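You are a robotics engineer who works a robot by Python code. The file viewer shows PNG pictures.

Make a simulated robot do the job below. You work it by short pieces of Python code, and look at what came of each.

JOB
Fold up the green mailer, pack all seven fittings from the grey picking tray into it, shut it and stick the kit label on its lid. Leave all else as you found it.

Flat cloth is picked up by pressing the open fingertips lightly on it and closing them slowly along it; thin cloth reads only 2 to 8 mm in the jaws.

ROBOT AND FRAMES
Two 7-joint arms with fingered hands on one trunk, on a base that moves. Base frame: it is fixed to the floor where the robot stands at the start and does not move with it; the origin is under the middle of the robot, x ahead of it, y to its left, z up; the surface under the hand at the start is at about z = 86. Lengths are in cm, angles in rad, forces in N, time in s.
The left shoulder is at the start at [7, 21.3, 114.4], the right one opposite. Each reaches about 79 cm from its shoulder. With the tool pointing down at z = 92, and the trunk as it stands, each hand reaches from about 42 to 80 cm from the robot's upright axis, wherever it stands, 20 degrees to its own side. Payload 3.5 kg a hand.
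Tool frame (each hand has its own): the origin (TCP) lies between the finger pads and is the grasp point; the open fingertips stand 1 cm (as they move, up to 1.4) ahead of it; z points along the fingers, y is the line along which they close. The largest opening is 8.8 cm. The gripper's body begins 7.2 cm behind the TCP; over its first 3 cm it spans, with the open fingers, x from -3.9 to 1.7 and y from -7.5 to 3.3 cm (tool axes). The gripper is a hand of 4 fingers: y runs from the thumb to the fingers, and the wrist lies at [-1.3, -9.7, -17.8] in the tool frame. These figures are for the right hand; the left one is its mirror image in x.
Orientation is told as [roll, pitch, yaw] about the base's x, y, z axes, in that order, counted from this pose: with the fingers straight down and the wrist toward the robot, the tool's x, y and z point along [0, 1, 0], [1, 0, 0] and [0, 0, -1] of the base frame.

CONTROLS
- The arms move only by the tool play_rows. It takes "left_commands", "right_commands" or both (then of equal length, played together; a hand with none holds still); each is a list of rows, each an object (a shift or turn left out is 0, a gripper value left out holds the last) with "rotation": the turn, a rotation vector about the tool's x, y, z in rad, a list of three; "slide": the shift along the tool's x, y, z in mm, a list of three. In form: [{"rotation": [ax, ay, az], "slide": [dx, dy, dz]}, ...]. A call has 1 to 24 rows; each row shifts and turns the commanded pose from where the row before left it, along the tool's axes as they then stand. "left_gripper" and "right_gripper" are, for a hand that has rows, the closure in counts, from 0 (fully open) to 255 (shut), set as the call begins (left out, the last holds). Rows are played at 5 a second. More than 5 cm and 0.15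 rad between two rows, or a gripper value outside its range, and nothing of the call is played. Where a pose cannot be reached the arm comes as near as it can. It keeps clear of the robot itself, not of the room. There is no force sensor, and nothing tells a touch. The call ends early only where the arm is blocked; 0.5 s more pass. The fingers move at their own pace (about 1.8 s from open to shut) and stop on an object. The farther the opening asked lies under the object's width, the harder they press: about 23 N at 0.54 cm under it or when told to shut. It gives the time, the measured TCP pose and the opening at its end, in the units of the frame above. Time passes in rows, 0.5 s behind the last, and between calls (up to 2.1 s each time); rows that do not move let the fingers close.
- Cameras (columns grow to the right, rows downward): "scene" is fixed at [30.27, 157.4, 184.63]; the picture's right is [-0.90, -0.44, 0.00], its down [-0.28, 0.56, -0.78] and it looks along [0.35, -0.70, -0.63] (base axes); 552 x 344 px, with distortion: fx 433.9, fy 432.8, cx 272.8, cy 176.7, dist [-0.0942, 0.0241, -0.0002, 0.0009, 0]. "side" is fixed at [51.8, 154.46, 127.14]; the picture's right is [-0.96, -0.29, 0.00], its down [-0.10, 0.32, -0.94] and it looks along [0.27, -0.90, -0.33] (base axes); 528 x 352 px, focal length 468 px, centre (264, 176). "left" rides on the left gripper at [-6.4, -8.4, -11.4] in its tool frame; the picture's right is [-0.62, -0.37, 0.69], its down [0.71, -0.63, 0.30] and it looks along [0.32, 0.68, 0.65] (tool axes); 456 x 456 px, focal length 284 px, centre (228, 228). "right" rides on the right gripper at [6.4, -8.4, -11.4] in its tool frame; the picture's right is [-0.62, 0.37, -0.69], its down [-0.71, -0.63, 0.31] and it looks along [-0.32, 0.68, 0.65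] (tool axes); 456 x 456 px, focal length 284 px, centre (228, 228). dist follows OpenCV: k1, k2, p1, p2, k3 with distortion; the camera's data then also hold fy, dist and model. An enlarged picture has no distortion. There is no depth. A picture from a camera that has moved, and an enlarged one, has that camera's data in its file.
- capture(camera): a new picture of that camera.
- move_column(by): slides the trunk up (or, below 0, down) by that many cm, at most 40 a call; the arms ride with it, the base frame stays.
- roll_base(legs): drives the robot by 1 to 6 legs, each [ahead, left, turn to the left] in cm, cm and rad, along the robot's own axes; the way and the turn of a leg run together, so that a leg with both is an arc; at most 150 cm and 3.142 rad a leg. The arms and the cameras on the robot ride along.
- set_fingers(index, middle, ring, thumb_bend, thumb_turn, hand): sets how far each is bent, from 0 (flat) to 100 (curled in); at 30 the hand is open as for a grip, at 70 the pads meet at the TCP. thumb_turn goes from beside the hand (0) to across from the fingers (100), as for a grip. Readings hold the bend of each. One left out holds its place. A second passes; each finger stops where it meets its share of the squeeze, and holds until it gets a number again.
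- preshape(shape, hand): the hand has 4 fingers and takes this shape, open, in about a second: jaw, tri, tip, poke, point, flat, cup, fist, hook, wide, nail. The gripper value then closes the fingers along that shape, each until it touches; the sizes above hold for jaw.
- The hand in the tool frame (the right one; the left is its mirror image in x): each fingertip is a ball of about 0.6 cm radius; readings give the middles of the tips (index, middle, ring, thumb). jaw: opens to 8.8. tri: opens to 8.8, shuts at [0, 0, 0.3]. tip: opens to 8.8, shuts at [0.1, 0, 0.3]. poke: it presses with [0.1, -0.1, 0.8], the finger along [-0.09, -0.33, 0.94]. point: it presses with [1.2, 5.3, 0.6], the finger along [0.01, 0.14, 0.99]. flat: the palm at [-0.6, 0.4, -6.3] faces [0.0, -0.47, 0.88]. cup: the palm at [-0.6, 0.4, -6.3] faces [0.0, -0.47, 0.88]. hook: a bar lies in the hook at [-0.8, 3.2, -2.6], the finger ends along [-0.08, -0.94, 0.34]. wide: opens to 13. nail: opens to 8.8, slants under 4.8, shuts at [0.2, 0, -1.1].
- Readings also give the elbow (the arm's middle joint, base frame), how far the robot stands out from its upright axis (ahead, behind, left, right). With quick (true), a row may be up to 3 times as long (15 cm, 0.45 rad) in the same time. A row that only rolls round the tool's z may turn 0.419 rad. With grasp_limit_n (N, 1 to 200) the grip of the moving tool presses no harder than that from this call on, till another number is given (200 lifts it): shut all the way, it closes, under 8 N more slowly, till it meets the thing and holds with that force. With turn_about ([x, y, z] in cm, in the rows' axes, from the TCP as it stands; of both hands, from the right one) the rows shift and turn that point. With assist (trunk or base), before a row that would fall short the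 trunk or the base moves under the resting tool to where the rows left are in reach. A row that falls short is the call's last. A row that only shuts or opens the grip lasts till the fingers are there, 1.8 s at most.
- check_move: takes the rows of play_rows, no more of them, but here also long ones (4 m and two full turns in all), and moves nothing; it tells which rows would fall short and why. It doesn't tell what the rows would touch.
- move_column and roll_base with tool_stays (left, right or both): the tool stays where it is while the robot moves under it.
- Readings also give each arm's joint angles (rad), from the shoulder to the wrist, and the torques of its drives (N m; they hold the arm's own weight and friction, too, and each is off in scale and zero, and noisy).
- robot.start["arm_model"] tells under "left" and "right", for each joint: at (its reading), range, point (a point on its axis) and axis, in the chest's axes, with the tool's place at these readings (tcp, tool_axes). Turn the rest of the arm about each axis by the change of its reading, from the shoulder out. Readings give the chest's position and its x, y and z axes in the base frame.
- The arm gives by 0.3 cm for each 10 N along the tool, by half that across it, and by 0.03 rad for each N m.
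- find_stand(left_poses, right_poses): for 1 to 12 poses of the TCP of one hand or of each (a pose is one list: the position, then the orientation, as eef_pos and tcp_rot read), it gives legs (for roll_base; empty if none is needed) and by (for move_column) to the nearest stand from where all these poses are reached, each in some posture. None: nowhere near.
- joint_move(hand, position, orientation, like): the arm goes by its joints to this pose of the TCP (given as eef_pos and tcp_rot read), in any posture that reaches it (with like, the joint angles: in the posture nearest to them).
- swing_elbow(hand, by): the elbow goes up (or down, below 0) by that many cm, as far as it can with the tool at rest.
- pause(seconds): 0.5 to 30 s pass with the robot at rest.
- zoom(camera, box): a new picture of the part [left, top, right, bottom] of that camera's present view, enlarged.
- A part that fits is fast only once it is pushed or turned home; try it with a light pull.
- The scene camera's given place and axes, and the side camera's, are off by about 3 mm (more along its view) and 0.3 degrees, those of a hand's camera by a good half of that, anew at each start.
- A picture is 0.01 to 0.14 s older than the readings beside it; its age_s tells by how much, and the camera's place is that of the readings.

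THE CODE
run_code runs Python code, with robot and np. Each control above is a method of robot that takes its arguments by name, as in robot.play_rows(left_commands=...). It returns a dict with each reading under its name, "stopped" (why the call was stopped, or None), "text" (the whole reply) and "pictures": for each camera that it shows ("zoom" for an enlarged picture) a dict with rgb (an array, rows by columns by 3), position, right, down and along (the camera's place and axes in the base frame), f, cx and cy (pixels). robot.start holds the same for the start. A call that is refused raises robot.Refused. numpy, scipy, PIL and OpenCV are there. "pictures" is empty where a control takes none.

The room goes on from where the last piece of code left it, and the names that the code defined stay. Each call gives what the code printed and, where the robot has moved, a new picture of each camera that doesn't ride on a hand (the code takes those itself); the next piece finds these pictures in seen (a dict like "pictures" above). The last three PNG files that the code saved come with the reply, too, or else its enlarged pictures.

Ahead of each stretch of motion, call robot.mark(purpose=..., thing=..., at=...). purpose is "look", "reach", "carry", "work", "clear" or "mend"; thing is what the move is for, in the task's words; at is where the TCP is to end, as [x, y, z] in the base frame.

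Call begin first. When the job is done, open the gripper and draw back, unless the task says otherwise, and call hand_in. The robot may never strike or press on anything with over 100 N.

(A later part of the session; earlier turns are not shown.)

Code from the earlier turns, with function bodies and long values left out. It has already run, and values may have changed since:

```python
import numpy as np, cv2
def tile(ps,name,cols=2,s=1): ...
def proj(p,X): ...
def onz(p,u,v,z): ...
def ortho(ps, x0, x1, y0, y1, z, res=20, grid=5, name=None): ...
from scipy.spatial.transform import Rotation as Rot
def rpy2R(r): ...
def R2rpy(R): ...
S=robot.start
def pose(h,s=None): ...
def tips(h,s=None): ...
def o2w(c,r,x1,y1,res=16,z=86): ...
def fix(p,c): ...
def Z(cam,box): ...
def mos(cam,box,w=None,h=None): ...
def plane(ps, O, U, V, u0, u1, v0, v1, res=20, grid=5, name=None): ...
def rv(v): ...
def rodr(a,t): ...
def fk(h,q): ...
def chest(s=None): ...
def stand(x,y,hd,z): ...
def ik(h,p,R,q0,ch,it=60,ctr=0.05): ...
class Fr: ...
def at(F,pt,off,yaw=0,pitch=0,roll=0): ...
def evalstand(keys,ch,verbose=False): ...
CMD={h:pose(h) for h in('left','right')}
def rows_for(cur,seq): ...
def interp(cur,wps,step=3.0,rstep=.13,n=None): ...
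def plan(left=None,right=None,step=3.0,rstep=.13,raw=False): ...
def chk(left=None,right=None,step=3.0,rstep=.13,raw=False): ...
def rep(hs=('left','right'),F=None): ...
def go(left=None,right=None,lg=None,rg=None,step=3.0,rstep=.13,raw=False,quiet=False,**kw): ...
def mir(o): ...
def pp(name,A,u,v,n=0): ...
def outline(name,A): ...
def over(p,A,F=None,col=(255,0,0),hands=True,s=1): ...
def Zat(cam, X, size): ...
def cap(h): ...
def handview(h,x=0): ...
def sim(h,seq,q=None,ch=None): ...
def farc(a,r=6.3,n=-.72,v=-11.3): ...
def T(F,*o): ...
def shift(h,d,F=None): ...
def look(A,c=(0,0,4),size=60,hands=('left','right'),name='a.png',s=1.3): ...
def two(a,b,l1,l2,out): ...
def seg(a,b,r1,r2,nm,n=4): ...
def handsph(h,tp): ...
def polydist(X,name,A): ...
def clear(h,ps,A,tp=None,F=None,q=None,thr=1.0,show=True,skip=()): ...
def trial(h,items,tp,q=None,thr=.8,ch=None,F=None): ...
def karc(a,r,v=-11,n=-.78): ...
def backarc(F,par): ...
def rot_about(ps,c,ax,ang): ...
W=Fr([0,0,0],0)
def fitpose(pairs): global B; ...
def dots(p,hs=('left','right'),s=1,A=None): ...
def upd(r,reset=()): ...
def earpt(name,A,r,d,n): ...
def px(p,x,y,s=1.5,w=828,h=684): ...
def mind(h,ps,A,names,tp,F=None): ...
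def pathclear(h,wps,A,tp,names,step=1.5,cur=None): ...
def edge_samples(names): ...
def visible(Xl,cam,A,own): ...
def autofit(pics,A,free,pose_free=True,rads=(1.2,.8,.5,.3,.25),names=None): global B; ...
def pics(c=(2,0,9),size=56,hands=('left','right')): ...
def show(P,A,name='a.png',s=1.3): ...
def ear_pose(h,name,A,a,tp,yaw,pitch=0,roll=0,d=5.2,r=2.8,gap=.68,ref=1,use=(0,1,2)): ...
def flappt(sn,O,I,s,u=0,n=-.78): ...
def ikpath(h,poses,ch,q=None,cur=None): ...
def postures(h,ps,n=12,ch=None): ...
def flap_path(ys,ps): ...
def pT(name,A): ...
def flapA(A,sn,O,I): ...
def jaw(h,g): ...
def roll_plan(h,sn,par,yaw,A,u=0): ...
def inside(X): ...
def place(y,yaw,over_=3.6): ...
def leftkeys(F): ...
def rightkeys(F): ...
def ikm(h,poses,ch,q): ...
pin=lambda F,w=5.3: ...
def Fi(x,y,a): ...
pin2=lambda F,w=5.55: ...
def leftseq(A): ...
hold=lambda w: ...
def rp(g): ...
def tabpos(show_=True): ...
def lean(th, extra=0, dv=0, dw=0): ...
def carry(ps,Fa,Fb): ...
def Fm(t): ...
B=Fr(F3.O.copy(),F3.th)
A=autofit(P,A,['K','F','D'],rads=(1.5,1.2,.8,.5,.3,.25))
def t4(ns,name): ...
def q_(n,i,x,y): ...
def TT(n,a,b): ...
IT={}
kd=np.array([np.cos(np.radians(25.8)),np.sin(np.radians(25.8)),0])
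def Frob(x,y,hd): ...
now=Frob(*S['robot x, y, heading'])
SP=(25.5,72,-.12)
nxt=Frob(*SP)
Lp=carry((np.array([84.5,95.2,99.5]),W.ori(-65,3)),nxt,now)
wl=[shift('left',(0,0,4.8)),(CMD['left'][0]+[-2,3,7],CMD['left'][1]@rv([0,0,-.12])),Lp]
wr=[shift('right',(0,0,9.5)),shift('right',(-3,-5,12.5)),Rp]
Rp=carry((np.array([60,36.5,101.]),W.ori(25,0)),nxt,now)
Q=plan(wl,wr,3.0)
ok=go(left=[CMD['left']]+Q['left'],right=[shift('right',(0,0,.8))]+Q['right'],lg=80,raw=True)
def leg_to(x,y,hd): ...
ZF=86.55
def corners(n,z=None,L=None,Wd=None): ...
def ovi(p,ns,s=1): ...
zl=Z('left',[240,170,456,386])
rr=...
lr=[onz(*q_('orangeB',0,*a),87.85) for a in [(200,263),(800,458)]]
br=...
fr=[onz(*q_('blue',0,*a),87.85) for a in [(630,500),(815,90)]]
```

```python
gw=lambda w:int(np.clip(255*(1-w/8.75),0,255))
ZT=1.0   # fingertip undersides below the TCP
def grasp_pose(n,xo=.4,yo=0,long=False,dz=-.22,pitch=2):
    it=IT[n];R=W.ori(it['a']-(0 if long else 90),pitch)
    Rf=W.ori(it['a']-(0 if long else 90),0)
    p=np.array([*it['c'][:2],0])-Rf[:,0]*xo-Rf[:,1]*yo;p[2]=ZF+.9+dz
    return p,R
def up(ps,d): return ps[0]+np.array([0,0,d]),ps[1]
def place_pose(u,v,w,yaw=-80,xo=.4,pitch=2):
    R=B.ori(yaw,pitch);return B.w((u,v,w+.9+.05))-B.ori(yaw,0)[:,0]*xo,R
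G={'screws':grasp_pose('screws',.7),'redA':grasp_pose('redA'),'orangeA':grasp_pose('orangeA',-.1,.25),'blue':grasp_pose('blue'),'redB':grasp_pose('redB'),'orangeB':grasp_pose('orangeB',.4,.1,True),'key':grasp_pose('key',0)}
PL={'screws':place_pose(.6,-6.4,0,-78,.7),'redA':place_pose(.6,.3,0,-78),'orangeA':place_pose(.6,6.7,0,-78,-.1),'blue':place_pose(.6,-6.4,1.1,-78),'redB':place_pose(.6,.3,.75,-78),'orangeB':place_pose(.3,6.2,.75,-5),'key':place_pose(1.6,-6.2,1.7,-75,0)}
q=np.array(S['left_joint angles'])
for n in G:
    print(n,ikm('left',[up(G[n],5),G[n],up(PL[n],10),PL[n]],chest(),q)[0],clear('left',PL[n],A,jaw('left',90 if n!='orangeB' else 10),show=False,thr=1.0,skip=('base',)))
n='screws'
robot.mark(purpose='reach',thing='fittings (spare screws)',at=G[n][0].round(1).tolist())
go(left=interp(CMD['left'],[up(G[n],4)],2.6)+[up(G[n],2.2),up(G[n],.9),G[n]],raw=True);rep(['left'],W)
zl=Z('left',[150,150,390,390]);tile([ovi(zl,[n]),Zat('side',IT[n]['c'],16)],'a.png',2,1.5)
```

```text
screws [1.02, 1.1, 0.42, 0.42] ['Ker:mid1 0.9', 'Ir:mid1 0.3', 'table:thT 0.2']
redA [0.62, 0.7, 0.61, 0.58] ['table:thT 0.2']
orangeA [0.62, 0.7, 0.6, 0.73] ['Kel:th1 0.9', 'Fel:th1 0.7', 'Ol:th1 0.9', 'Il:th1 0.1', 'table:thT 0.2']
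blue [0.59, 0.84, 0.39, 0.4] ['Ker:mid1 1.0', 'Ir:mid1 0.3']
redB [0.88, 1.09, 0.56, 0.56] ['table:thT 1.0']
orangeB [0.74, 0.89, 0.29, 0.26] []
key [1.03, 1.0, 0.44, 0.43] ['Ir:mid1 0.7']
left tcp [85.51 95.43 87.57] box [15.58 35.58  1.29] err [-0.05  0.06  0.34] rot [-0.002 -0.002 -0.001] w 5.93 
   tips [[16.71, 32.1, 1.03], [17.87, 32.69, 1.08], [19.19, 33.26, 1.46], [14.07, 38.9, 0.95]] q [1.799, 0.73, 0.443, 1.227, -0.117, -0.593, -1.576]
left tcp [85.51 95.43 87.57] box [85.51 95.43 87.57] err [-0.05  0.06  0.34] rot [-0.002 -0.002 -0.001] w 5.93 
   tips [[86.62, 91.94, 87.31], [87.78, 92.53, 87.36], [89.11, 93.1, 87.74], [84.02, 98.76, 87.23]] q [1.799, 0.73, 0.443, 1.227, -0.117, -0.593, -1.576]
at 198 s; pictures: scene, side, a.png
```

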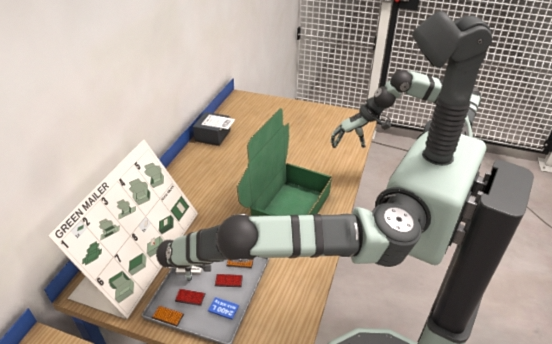

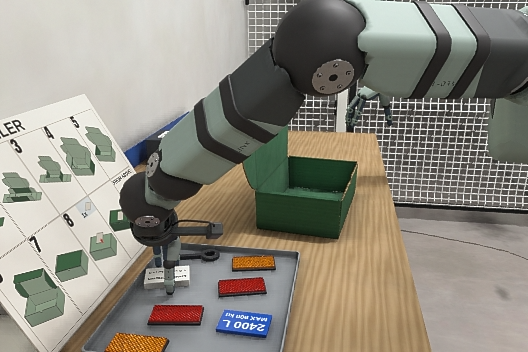

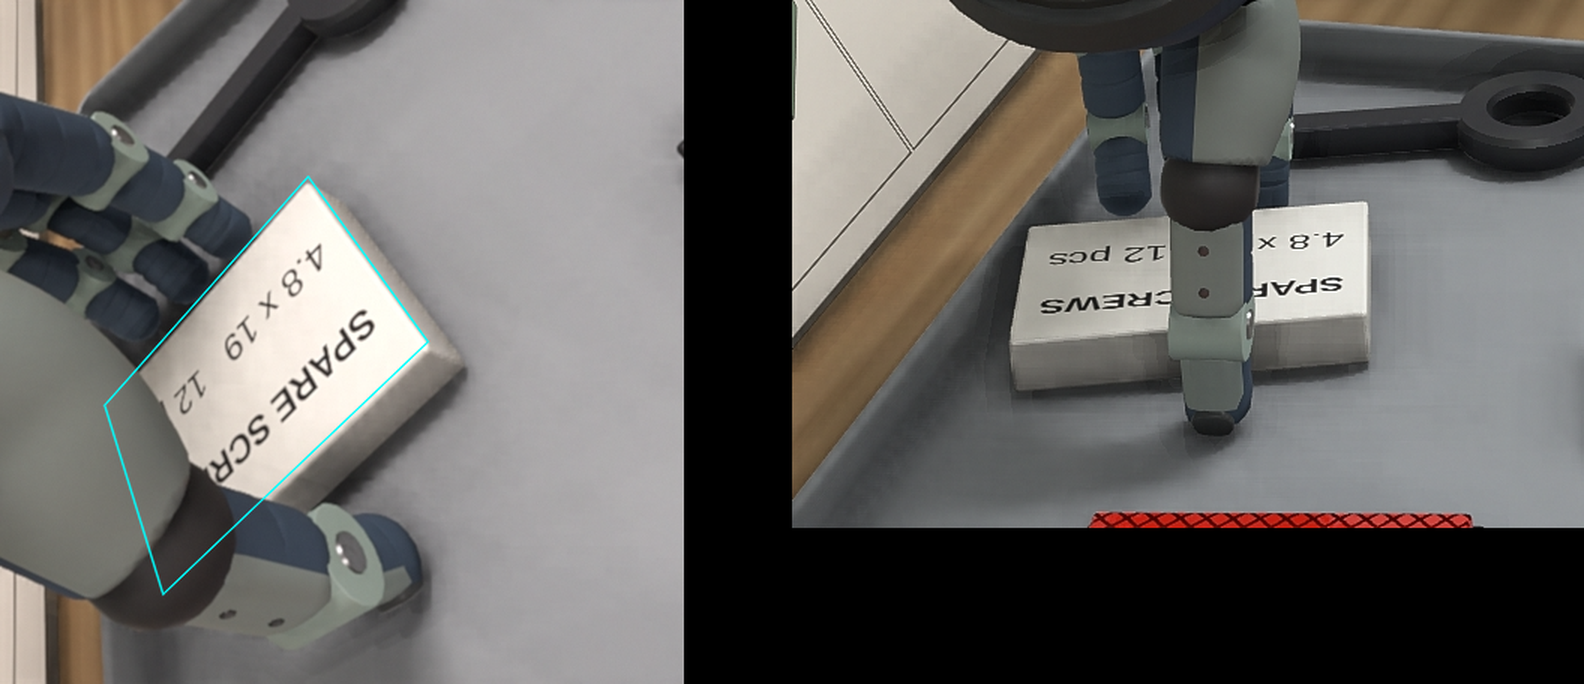

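```python
PL.update({'screws':place_pose(.6,-6.2,0,-80,.7),'redA':place_pose(.6,.3,0,-80),'orangeA':place_pose(.6,6.5,0,-80,-.1),'blue':place_pose(.6,-6.2,1.1,-80),'redB':place_pose(.6,.3,.75,-80)})
def grip(n,w,lift=(.5,1.4,3.0)):
    go(left=[CMD['left']]*3,lg=gw(w),raw=True,quiet=True);print('closed',S['left_grip_width'],S['left_bend'],np.round(tips('left')[:,2],2))
    robot.mark(purpose='carry',thing='fittings (%s)'%NM[n],at=PL[n][0].round(1).tolist())
    go(left=[up(G[n],d) for d in lift],raw=True,quiet=True);print('lifted',S['left_grip_width'],S['left_bend'],S['left_fingertips'])
    zl=Z('left',[150,150,390,390]);tile([zl,Zat('side',pose('left')[0],16)],'a.png',2,1.5)
NM={'screws':'spare screws','redA':'red reflector','redB':'red reflector','orangeA':'amber reflector','orangeB':'amber reflector','blue':'blue plate','key':'key'}
grip('screws',3.2)
```

```text
closed 3.58 [53.0, 53.0, 53.0, 55.0, 100.0] [87.35 87.38 87.65 87.27]
lifted 3.64 [53.0, 53.0, 53.0, 55.0, 100.0] [[-0.48, 2.5, 0.33], [0.92, 2.52, 0.33], [2.3, 2.46, 0.04], [0.01, -2.67, 0.34]]
at 201 s; pictures: scene, side, a.png
```

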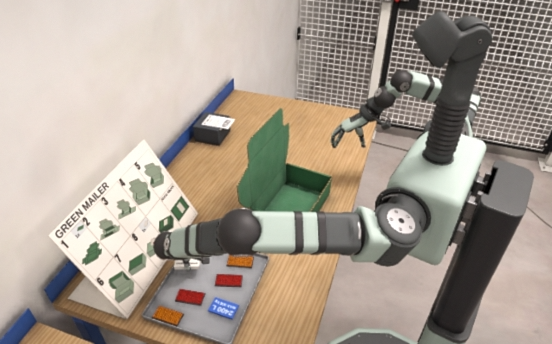

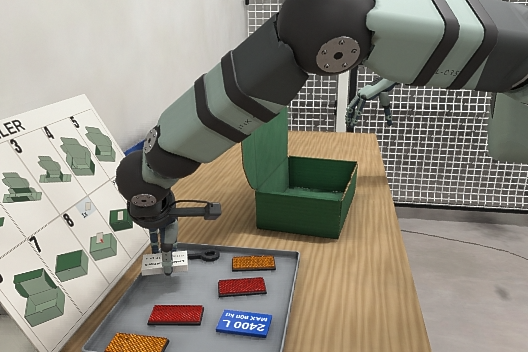

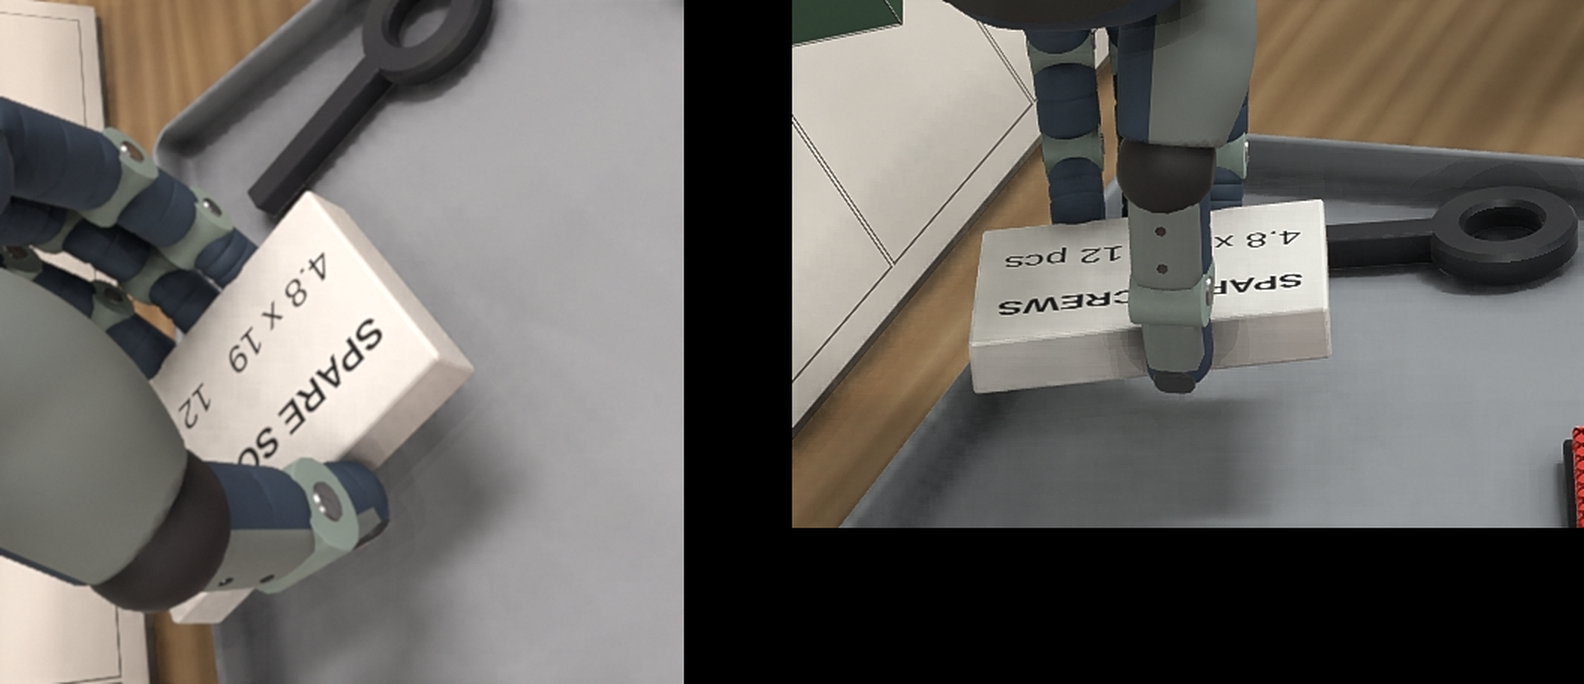

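```python
from scipy.interpolate import PchipInterpolator
def flow(cur,wps,vmax=4.2,v0=1.6,v1=.7,acc=.9,rstep=.12,rnd=2.5):
    # corner-rounded path with eased speed; returns the rows' poses
    D=[cur]+interp(cur,wps,.25,.012);Pp=np.array([d[0] for d in D]);Rv=np.array([Rot.from_matrix(cur[1].T@d[1]).as_rotvec() for d in D]);n=len(D);k=int(rnd/.25)
    Ps=Pp.copy();Rs=Rv.copy()
    for i in range(n):
        m=min(k,i,n-1-i);Ps[i]=Pp[i-m:i+m+1].mean(0);Rs[i]=Rv[i-m:i+m+1].mean(0)
    ds=np.maximum(np.linalg.norm(np.diff(Ps,axis=0),axis=1),np.linalg.norm(np.diff(Rs,axis=0),axis=1)*vmax/rstep);s=np.r_[0,np.cumsum(ds)]
    v=np.minimum(vmax,np.minimum(np.sqrt(v0**2+2*acc*s),np.sqrt(v1**2+2*acc*.7*(s[-1]-s))));t=np.r_[0,np.cumsum(ds/((v[1:]+v[:-1])/2))]
    N=int(np.ceil(t[-1]));tt=np.linspace(0,t[-1],N+1)[1:]
    f=lambda Y:np.stack([np.interp(tt,t,Y[:,j]) for j in range(3)],1)
    return [(p,cur[1]@rv(r)) for p,r in zip(f(Ps),f(Rs))]
def carry_path(n):
    c=CMD['left'];pl=PL[n];l=B.l(pl[0]);Rm=lambda t:c[1]@rv(Rot.from_matrix(c[1].T@pl[1]).as_rotvec()*t)
    via=(B.w((-.5,22,11.5)),Rm(.75));ov=(B.w((l[0]-.3,min(l[1]+2.5,8.5),11.6)),Rm(1))
    return flow(c,[via,ov,up(pl,6.5),pl],v0=2)
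def pathchk(h,seq,tp,thr=.8,skip=('base',),held=None):
    q=np.array(S[h+'_joint angles']);out={};mm=9
    for ps in seq:
        q,e,m,_=ik(h,*ps,q,chest(),25);mm=min(mm,m if e<.3 else -e)
        for s_ in clear(h,ps,A,tp,q=q,thr=thr,show=False,skip=skip):
            k,v=s_.rsplit(' ',1);out[k]=min(out.get(k,9),float(v))
    print(len(seq),'rows, ik %.2f'%mm,out)
seq=carry_path('screws');pathchk('left',seq,np.array(S['left_fingertips']),1.5)
print(np.round([B.l(p[0]) for p in seq],1).tolist())
go(left=seq,raw=True)
tile([cap('left'),cap('right'),Zat('scene',B.w((0,0,3)),34),Zat('side',B.w((0,0,5)),40)],'a.png',2,1.3)
```

```text
17 rows, ik 0.41 {'Rr:mid1': 1.4, 'Ir:mid1': 1.0, 'table:thT': 0.1}
[[13.9, 34.0, 4.8], [11.5, 32.0, 5.9], [8.5, 29.6, 7.3], [5.5, 27.0, 8.7], [2.5, 24.5, 10.1], [-0.1, 21.6, 11.3], [-0.5, 17.4, 11.5], [-0.5, 13.3, 11.5], [-0.4, 9.1, 11.5], [-0.4, 4.9, 11.6], [-0.4, 0.7, 11.6], [-0.4, -3.3, 11.2], [-0.2, -5.5, 8.6], [-0.1, -6.3, 5.8], [-0.1, -6.3, 3.6], [-0.1, -6.3, 2.0], [-0.1, -6.3, 1.0]]
left tcp [69.43 53.72 87.42] box [-0.26 -6.23  1.14] err [-0.17  0.1   0.19] rot [-0.001  0.002  0.001] w 3.66 
   tips [[-0.3, -8.78, 0.9], [1.09, -8.56, 0.9], [2.43, -8.25, 1.18], [-0.69, -3.46, 0.74]] q [1.792, -0.105, 0.731, 1.496, 0.082, -0.005, -1.133]
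at 205 s; pictures: scene, side, a.png
```

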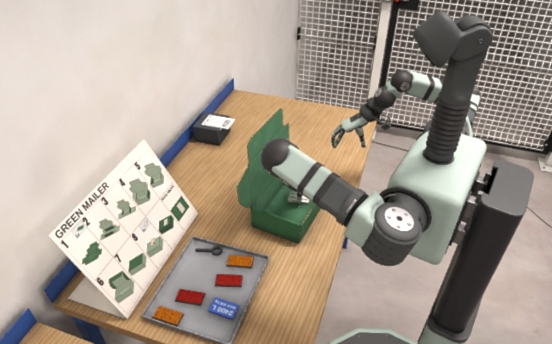

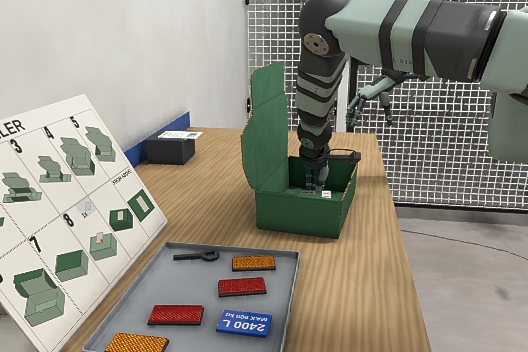

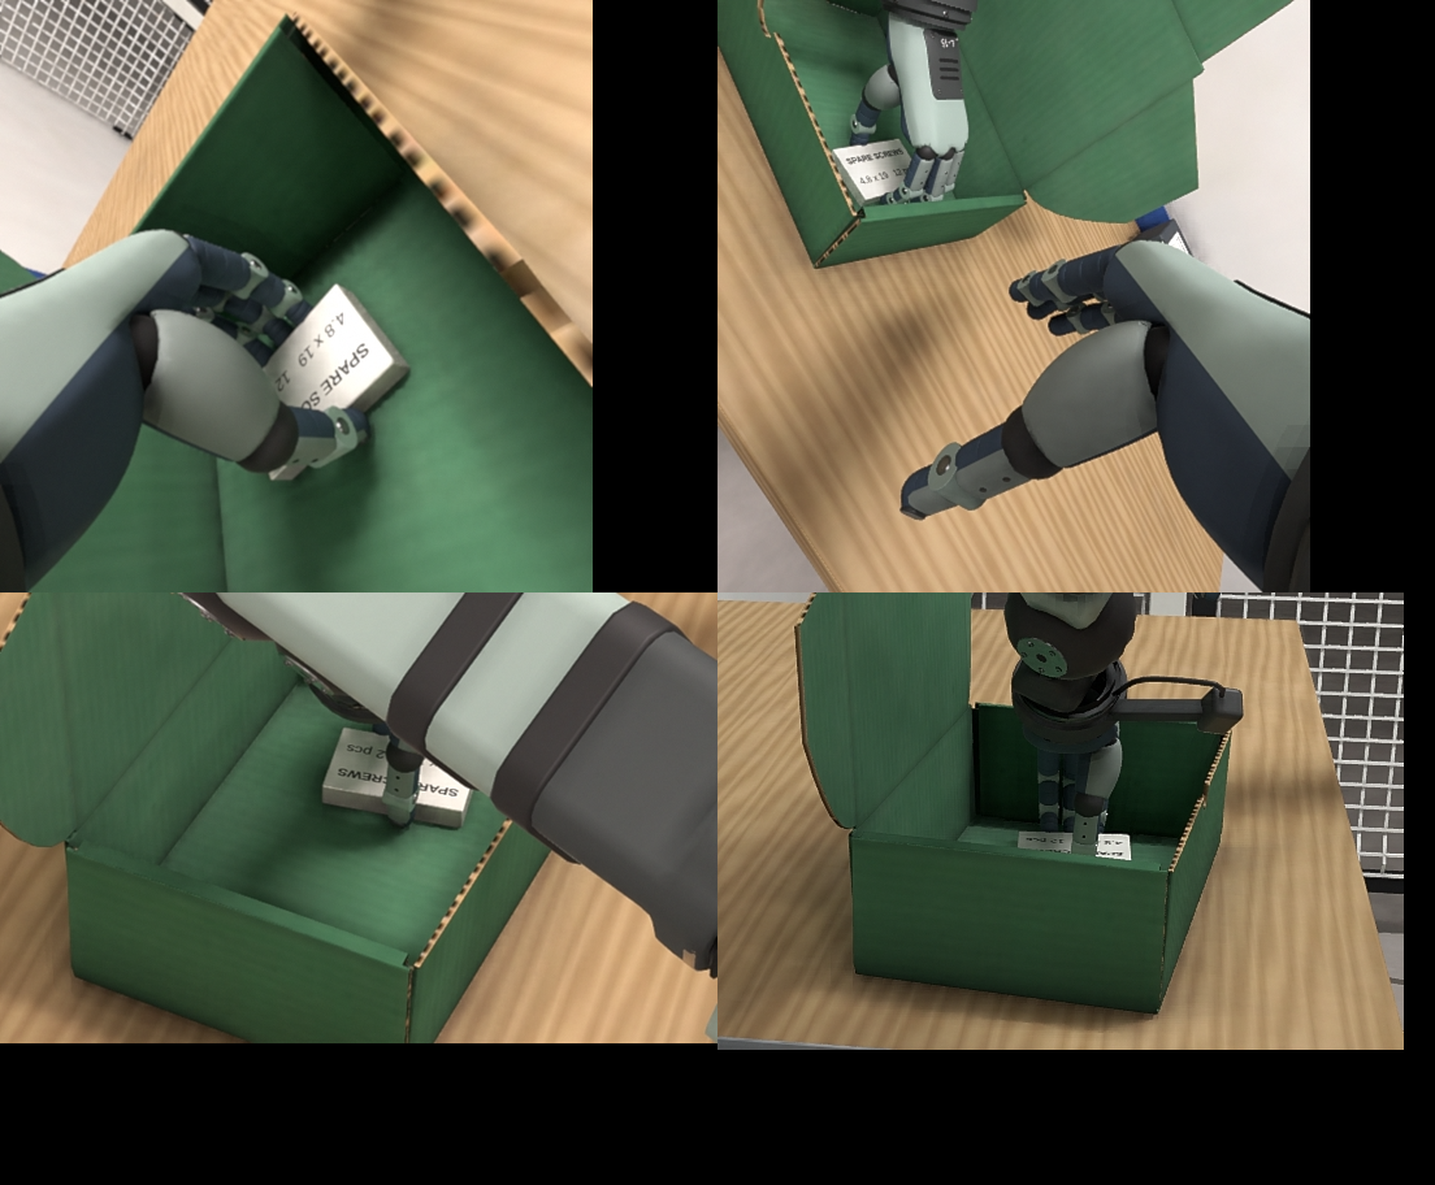

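```python
for n,a in (('redA',(.4,0)),('orangeA',(-.1,.25)),('blue',(.4,0)),('redB',(.4,0)),('key',(0,0))): G[n]=grasp_pose(n,*a,dz=-.32,pitch=1)
def back_path(n,hv=5.0):
    c=CMD['left'];g=G[n];l=B.l(c[0]);Rm=lambda t:c[1]@rv(Rot.from_matrix(c[1].T@g[1]).as_rotvec()*t)
    ov=(B.w((l[0]-.3,min(l[1]+2.5,8.5),11.0)),c[1]);via=(B.w((-.5,20.5,11.0)),Rm(.3))
    return flow(c,[up(c,6-l[2]+1),ov,via,up(g,hv),g],v0=1.2,v1=.6)
def fetch(n,opening):
    seq=[CMD['left']]*2+back_path(n);pathchk('left',seq,jaw('left',gw(opening)),1.0)
    robot.mark(purpose='reach',thing='fittings (%s)'%NM[n],at=G[n][0].round(1).tolist())
    ok=go(left=seq,lg=gw(opening),raw=True,quiet=True);rep(['left'],W)
    zl=Z('left',[150,150,390,390]);tile([ovi(zl,[n]),Zat('side',IT[n]['c'],16),cap('right'),Zat('scene',B.w((0,0,3)),34)],'a.png',2,1.3)
    return ok
fetch('redA',5.3)
```

```text
19 rows, ik 0.35 {'Ir:mid1': 0.5, 'table:thT': 0.2, 'Rr:mid1': 0.7}
left tcp [73.51 94.35 87.38] box [73.51 94.35 87.38] err [ 0.   -0.1   0.25] rot [ 0.003 -0.002 -0.002] w 5.48 
   tips [[74.39, 91.09, 87.04], [75.71, 91.75, 87.13], [77.09, 92.31, 87.45], [72.11, 97.39, 87.19]] q [2.094, 0.92, 0.227, 1.824, -0.031, -0.264, -1.749]
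at 210 s; pictures: scene, side, a.png
```

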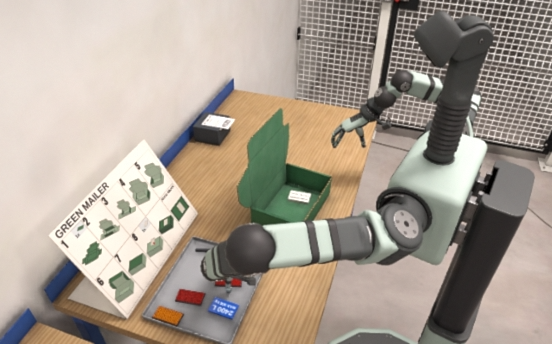

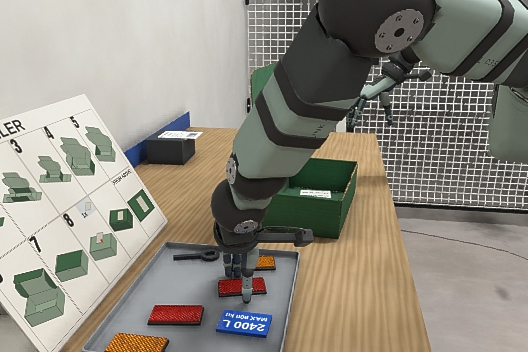

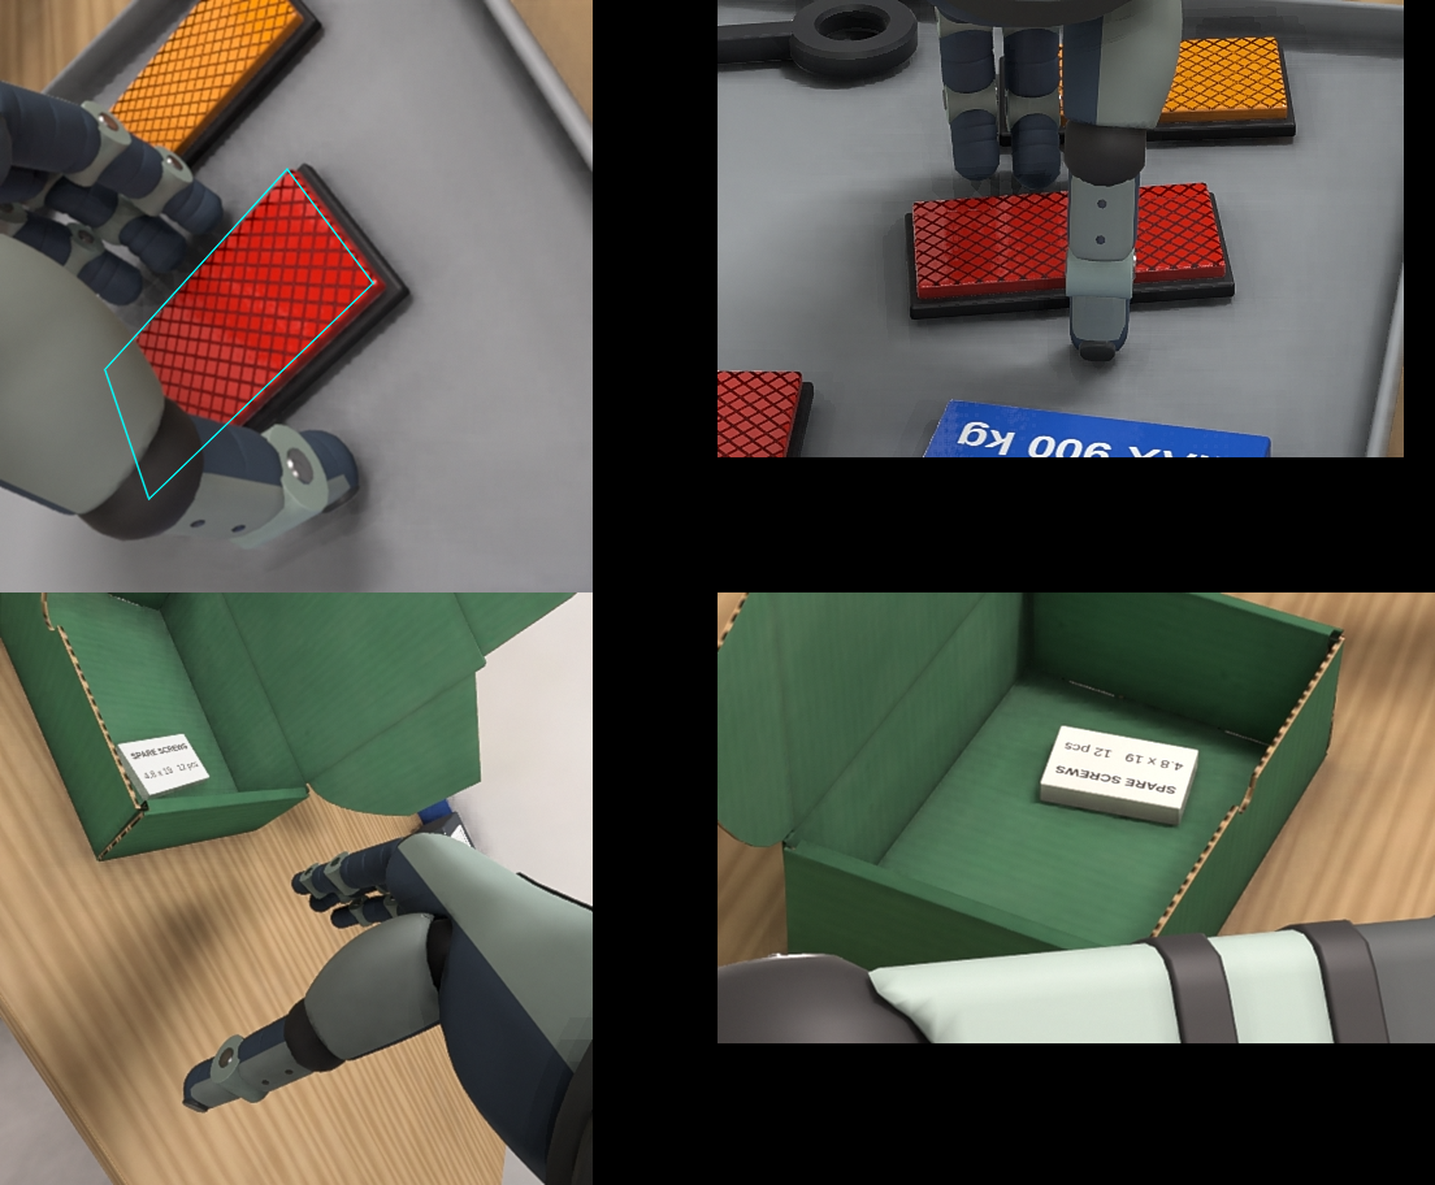

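```python
grip('redA',2.7)
```

```text
closed 3.2 [59.0, 59.0, 60.0, 54.0, 100.0] [87.19 87.18 87.34 87.01]
lifted 2.38 [63.0, 61.0, 61.0, 59.0, 100.0] [[-0.54, 1.37, 0.32], [0.88, 1.71, 0.3], [2.24, 1.65, 0.03], [-0.11, -1.58, 0.26]]
at 213 s; pictures: scene, side, a.png
```

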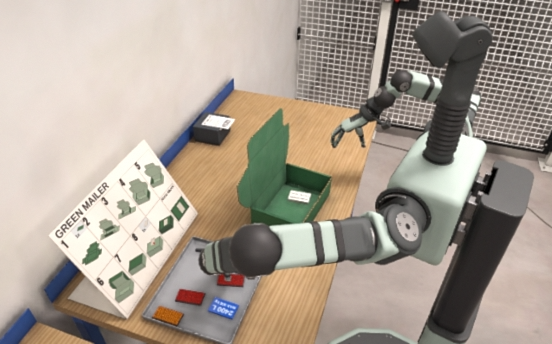

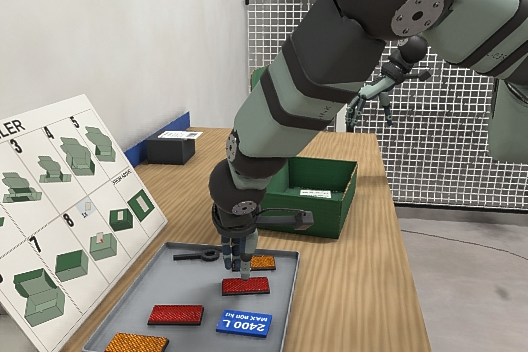

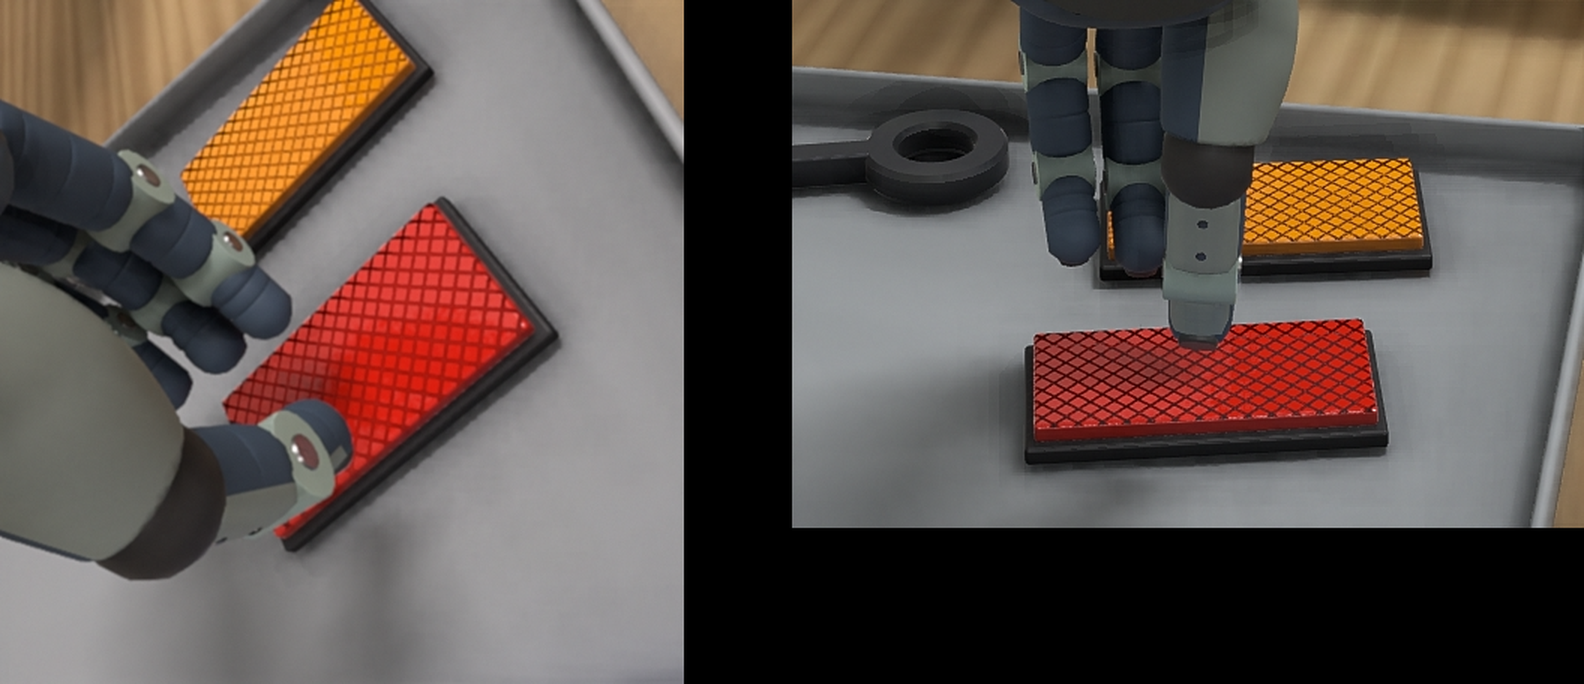

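```python
robot.mark(purpose='mend',thing='fittings (red reflector)',at=G['redA'][0].round(1).tolist())
upd(robot.preshape(shape='nail',hand='left'));print(S['left_grip_width'],S['left_bend'],S['left_fingertips'])
go(left=[CMD['left']]*3,lg=gw(4.8),raw=True,quiet=True);print(S['left_grip_width'],S['left_bend'],S['left_fingertips']);rep(['left'],W)
zl=Z('left',[150,150,390,390]);zs=Zat('side',IT['redA']['c']+[0,0,2],16)
tile([ovi(zl,['redA']),ovi(zs,['redA'])],'a.png',2,1.5)
```

```text
7.63 [32.0, 90.0, 92.0, 34.0, 98.0] [[0.01, 4.84, 0.1], [0.69, -0.32, -3.5], [2.16, -0.6, -4.25], [0.01, -4.9, 0.13]]
4.84 [54.0, 93.0, 95.0, 38.0, 100.0] [[-0.02, 3.07, -1.14], [0.67, -0.3, -3.88], [2.15, -0.61, -4.61], [0.0, -3.06, -1.1]]
left tcp [73.53 94.7  89.91] box [73.53 94.7  89.91] err [ 0.02  0.25 -0.22] rot [-0.002 -0.002 -0.001] w 4.84 
   tips [[74.74, 91.9, 91.11], [73.99, 95.31, 93.78], [75.21, 96.21, 94.51], [72.28, 97.52, 90.95]] q [2.21, 0.951, 0.206, 1.868, 0.038, -0.295, -1.742]
at 216 s; pictures: scene, side, a.png
```

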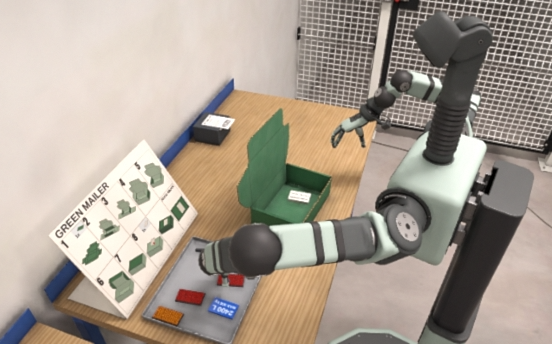

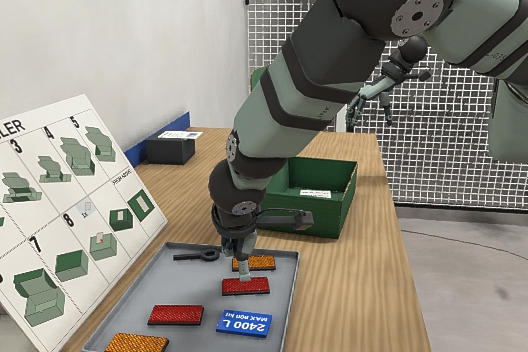

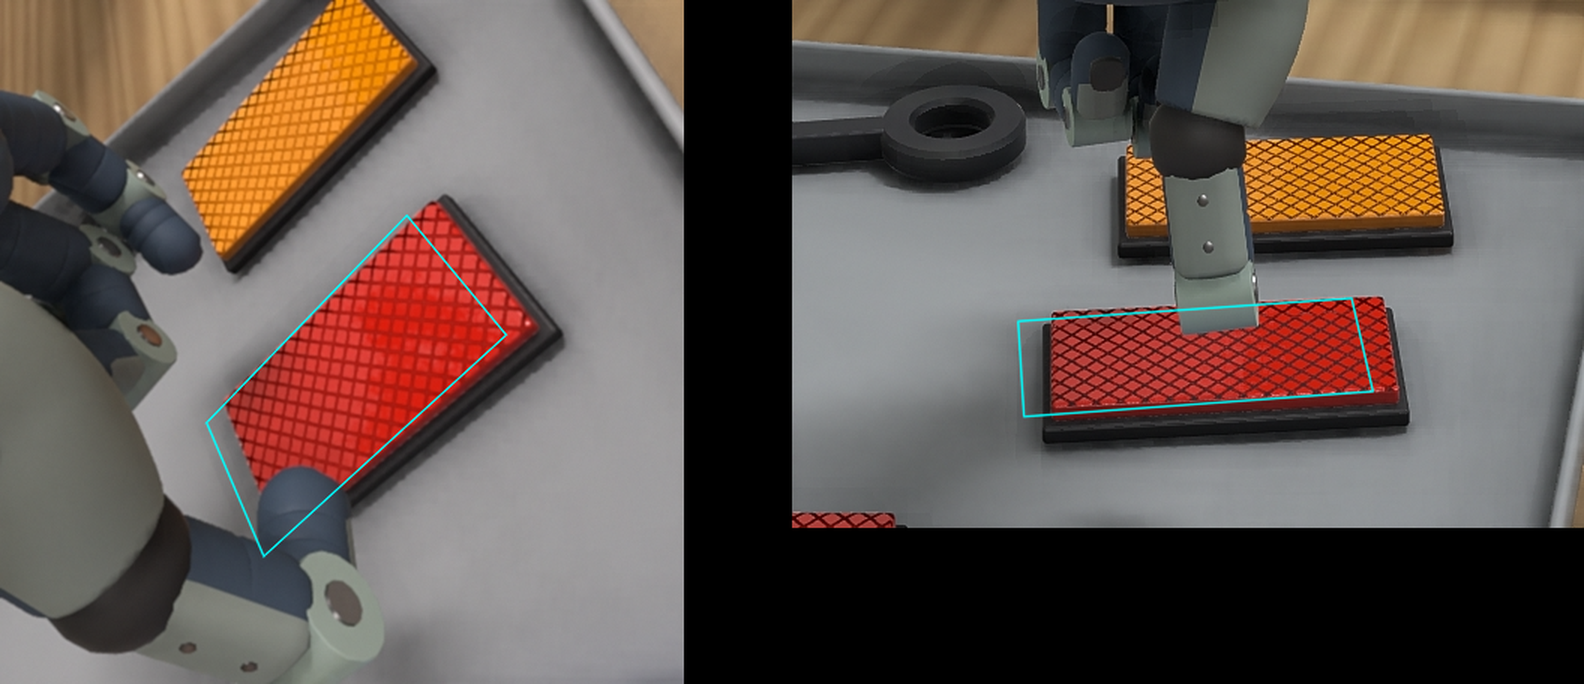

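```python
def setit(n,p,pts,z,s=1.5,off=(0,0)):
    X=np.array([onz(p,(x-off[0])/s,(y-off[1])/s,z) for x,y in pts]);d=X[0]-X[1]+X[3]-X[2]
    IT[n].update(c=X.mean(0),a=np.degrees(np.arctan2(d[1],d[0])));print(n,IT[n])
setit('redA',zs,[(1053,311),(1383,296),(1397,388),(1051,408)],87.3,off=(792,0))
ZN=-.52   # nail undersides in tool z
def nail_pose(n,xo=0,yo=0,long=False,dz=-.28):
    it=IT[n];R=W.ori(it['a']-(0 if long else 90),0)
    p=np.array([*it['c'][:2],0])-R[:,0]*xo-R[:,1]*yo;p[2]=ZF+ZN+dz
    return p,R
G['redA']=nail_pose('redA')
g=G['redA']
go(left=[up(g,2.8),up(g,1.6),up(g,.7),g],raw=True,quiet=True);rep(['left'],W);print(S['left_bend'],S['left_fingertips'])
zl=Z('left',[130,150,390,410]);zs=Zat('side',IT['redA']['c']+[0,0,1],16)
tile([ovi(zl,['redA']),ovi(zs,['redA'])],'a.png',2,1.5)
```

```text
redA {'c': array([73.37716821, 94.21779097, 87.3       ]), 'a': np.float64(21.911236945283573), 'L': 7.3, 'W': 3.9}
left tcp [73.24 94.25 86.11] box [73.24 94.25 86.11] err [-0.14  0.03  0.36] rot [ 0.     0.    -0.001] w 4.84 
   tips [[74.37, 91.39, 87.25], [73.75, 94.78, 89.99], [75.01, 95.62, 90.72], [72.08, 97.19, 87.2]] q [2.037, 0.895, 0.25, 1.792, -0.038, -0.272, -1.768]
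[54.0, 93.0, 95.0, 38.0, 100.0] [[-0.02, 3.07, -1.14], [0.67, -0.3, -3.88], [2.15, -0.61, -4.61], [0.02, -3.16, -1.09]]
at 217 s; pictures: scene, side, a.png
```

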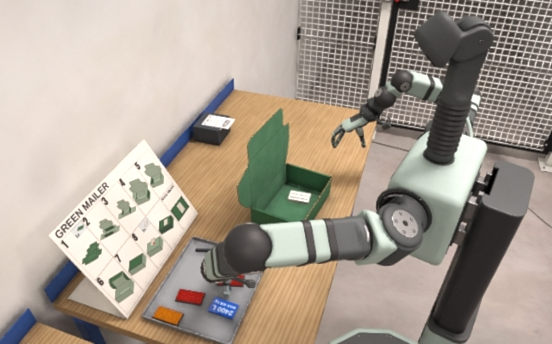

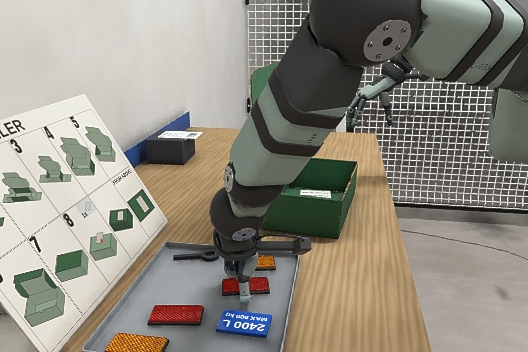

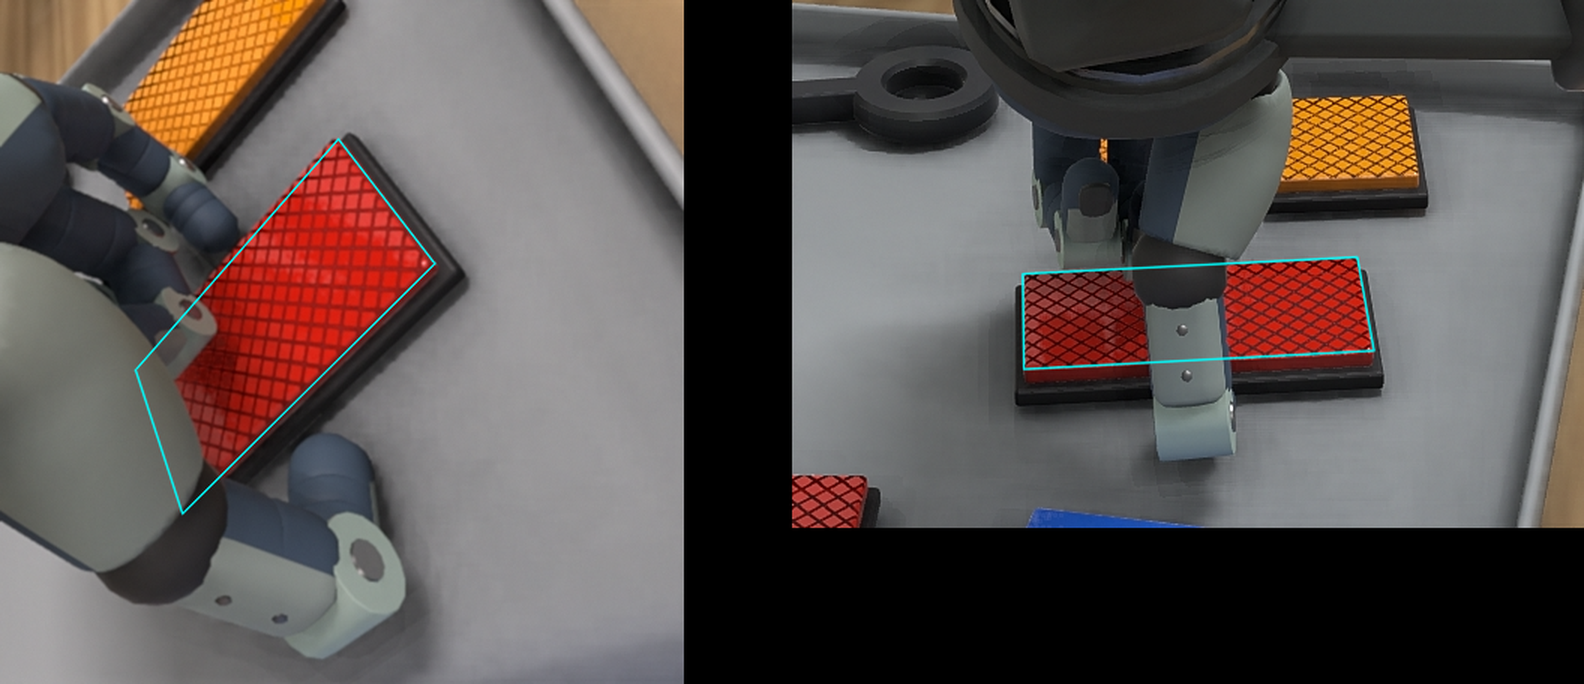

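```python
t0=S['clock']
go(left=[CMD['left']],lg=255,raw=True,quiet=True,grasp_limit_n=5);print(S['clock']-t0,S['left_grip_width'],S['left_bend'],S['left_fingertips']);rep(['left'],W)
zl=Z('left',[130,150,390,410]);zs=Zat('side',IT['redA']['c']+[0,0,1],16)
tile([ovi(zl,['redA']),ovi(zs,['redA'])],'a.png',2,1.5)
```

```text
0.6999999999999886 4.01 [62.0, 93.0, 95.0, 39.0, 100.0] [[-0.13, 2.41, -1.15], [0.67, -0.3, -3.88], [2.15, -0.61, -4.61], [-0.06, -2.62, -1.18]]
left tcp [73.47 94.06 85.92] box [73.47 94.06 85.92] err [ 0.09 -0.16  0.17] rot [-0.003 -0.004  0.001] w 4.01 
   tips [[74.25, 91.78, 87.08], [73.96, 94.6, 89.8], [75.22, 95.44, 90.53], [72.43, 96.47, 87.09]] q [2.033, 0.895, 0.253, 1.792, -0.044, -0.269, -1.772]
at 218 s; pictures: scene, side, a.png
```

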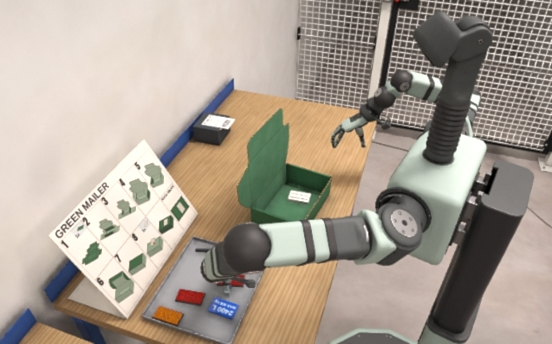

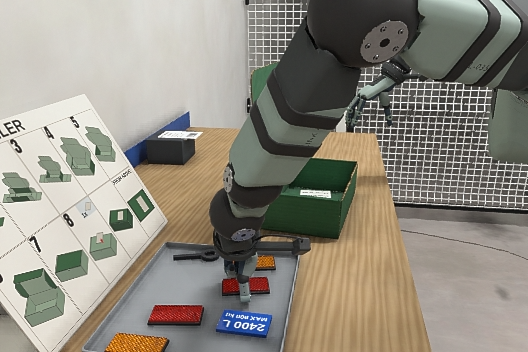

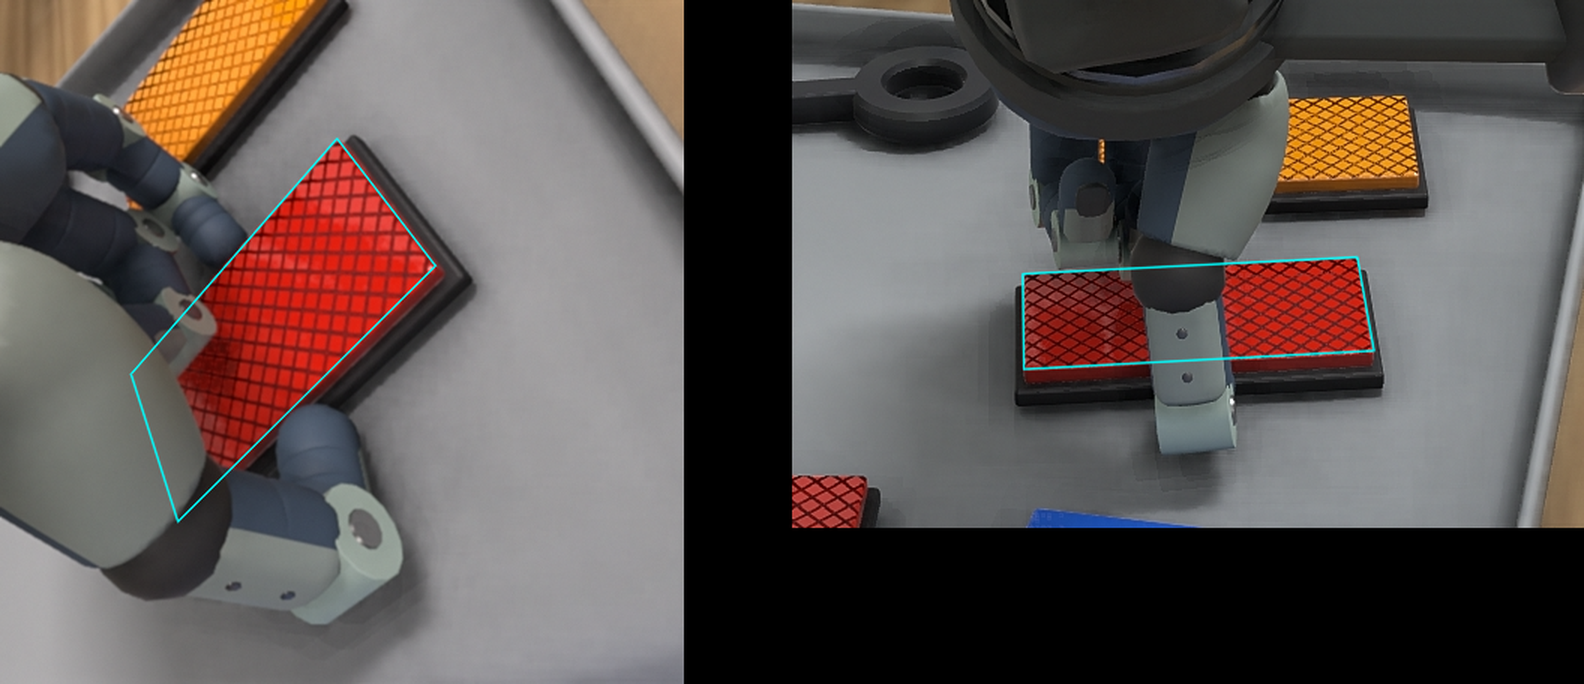

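```python
robot.mark(purpose='carry',thing='fittings (red reflector)',at=PL['redA'][0].round(1).tolist())
go(left=[g,up(g,.6),up(g,1.4),up(g,2.2),up(g,3.0)],raw=True,quiet=True);print(S['left_grip_width'],S['left_bend'],S['left_fingertips']);rep(['left'],W)
zl=Z('left',[130,150,390,410]);zs=Zat('side',IT['redA']['c']+[0,0,3],16)
tile([zl,zs],'a.png',2,1.5)
```

```text
3.35 [64.0, 99.0, 100.0, 42.0, 100.0] [[-0.13, 2.26, -1.0], [0.7, -0.32, -4.69], [2.11, -0.64, -5.3], [-0.09, -2.53, -1.07]]
left tcp [73.17 94.36 88.62] box [73.17 94.36 88.62] err [-0.21  0.14 -0.13] rot [-0.003 -0.     0.001] w 3.35 
   tips [[73.9, 92.22, 89.63], [73.7, 94.93, 93.31], [74.89, 95.76, 93.92], [72.14, 96.68, 89.68]] q [2.159, 0.913, 0.209, 1.854, 0.01, -0.29, -1.752]
at 220 s; pictures: scene, side, a.png
```

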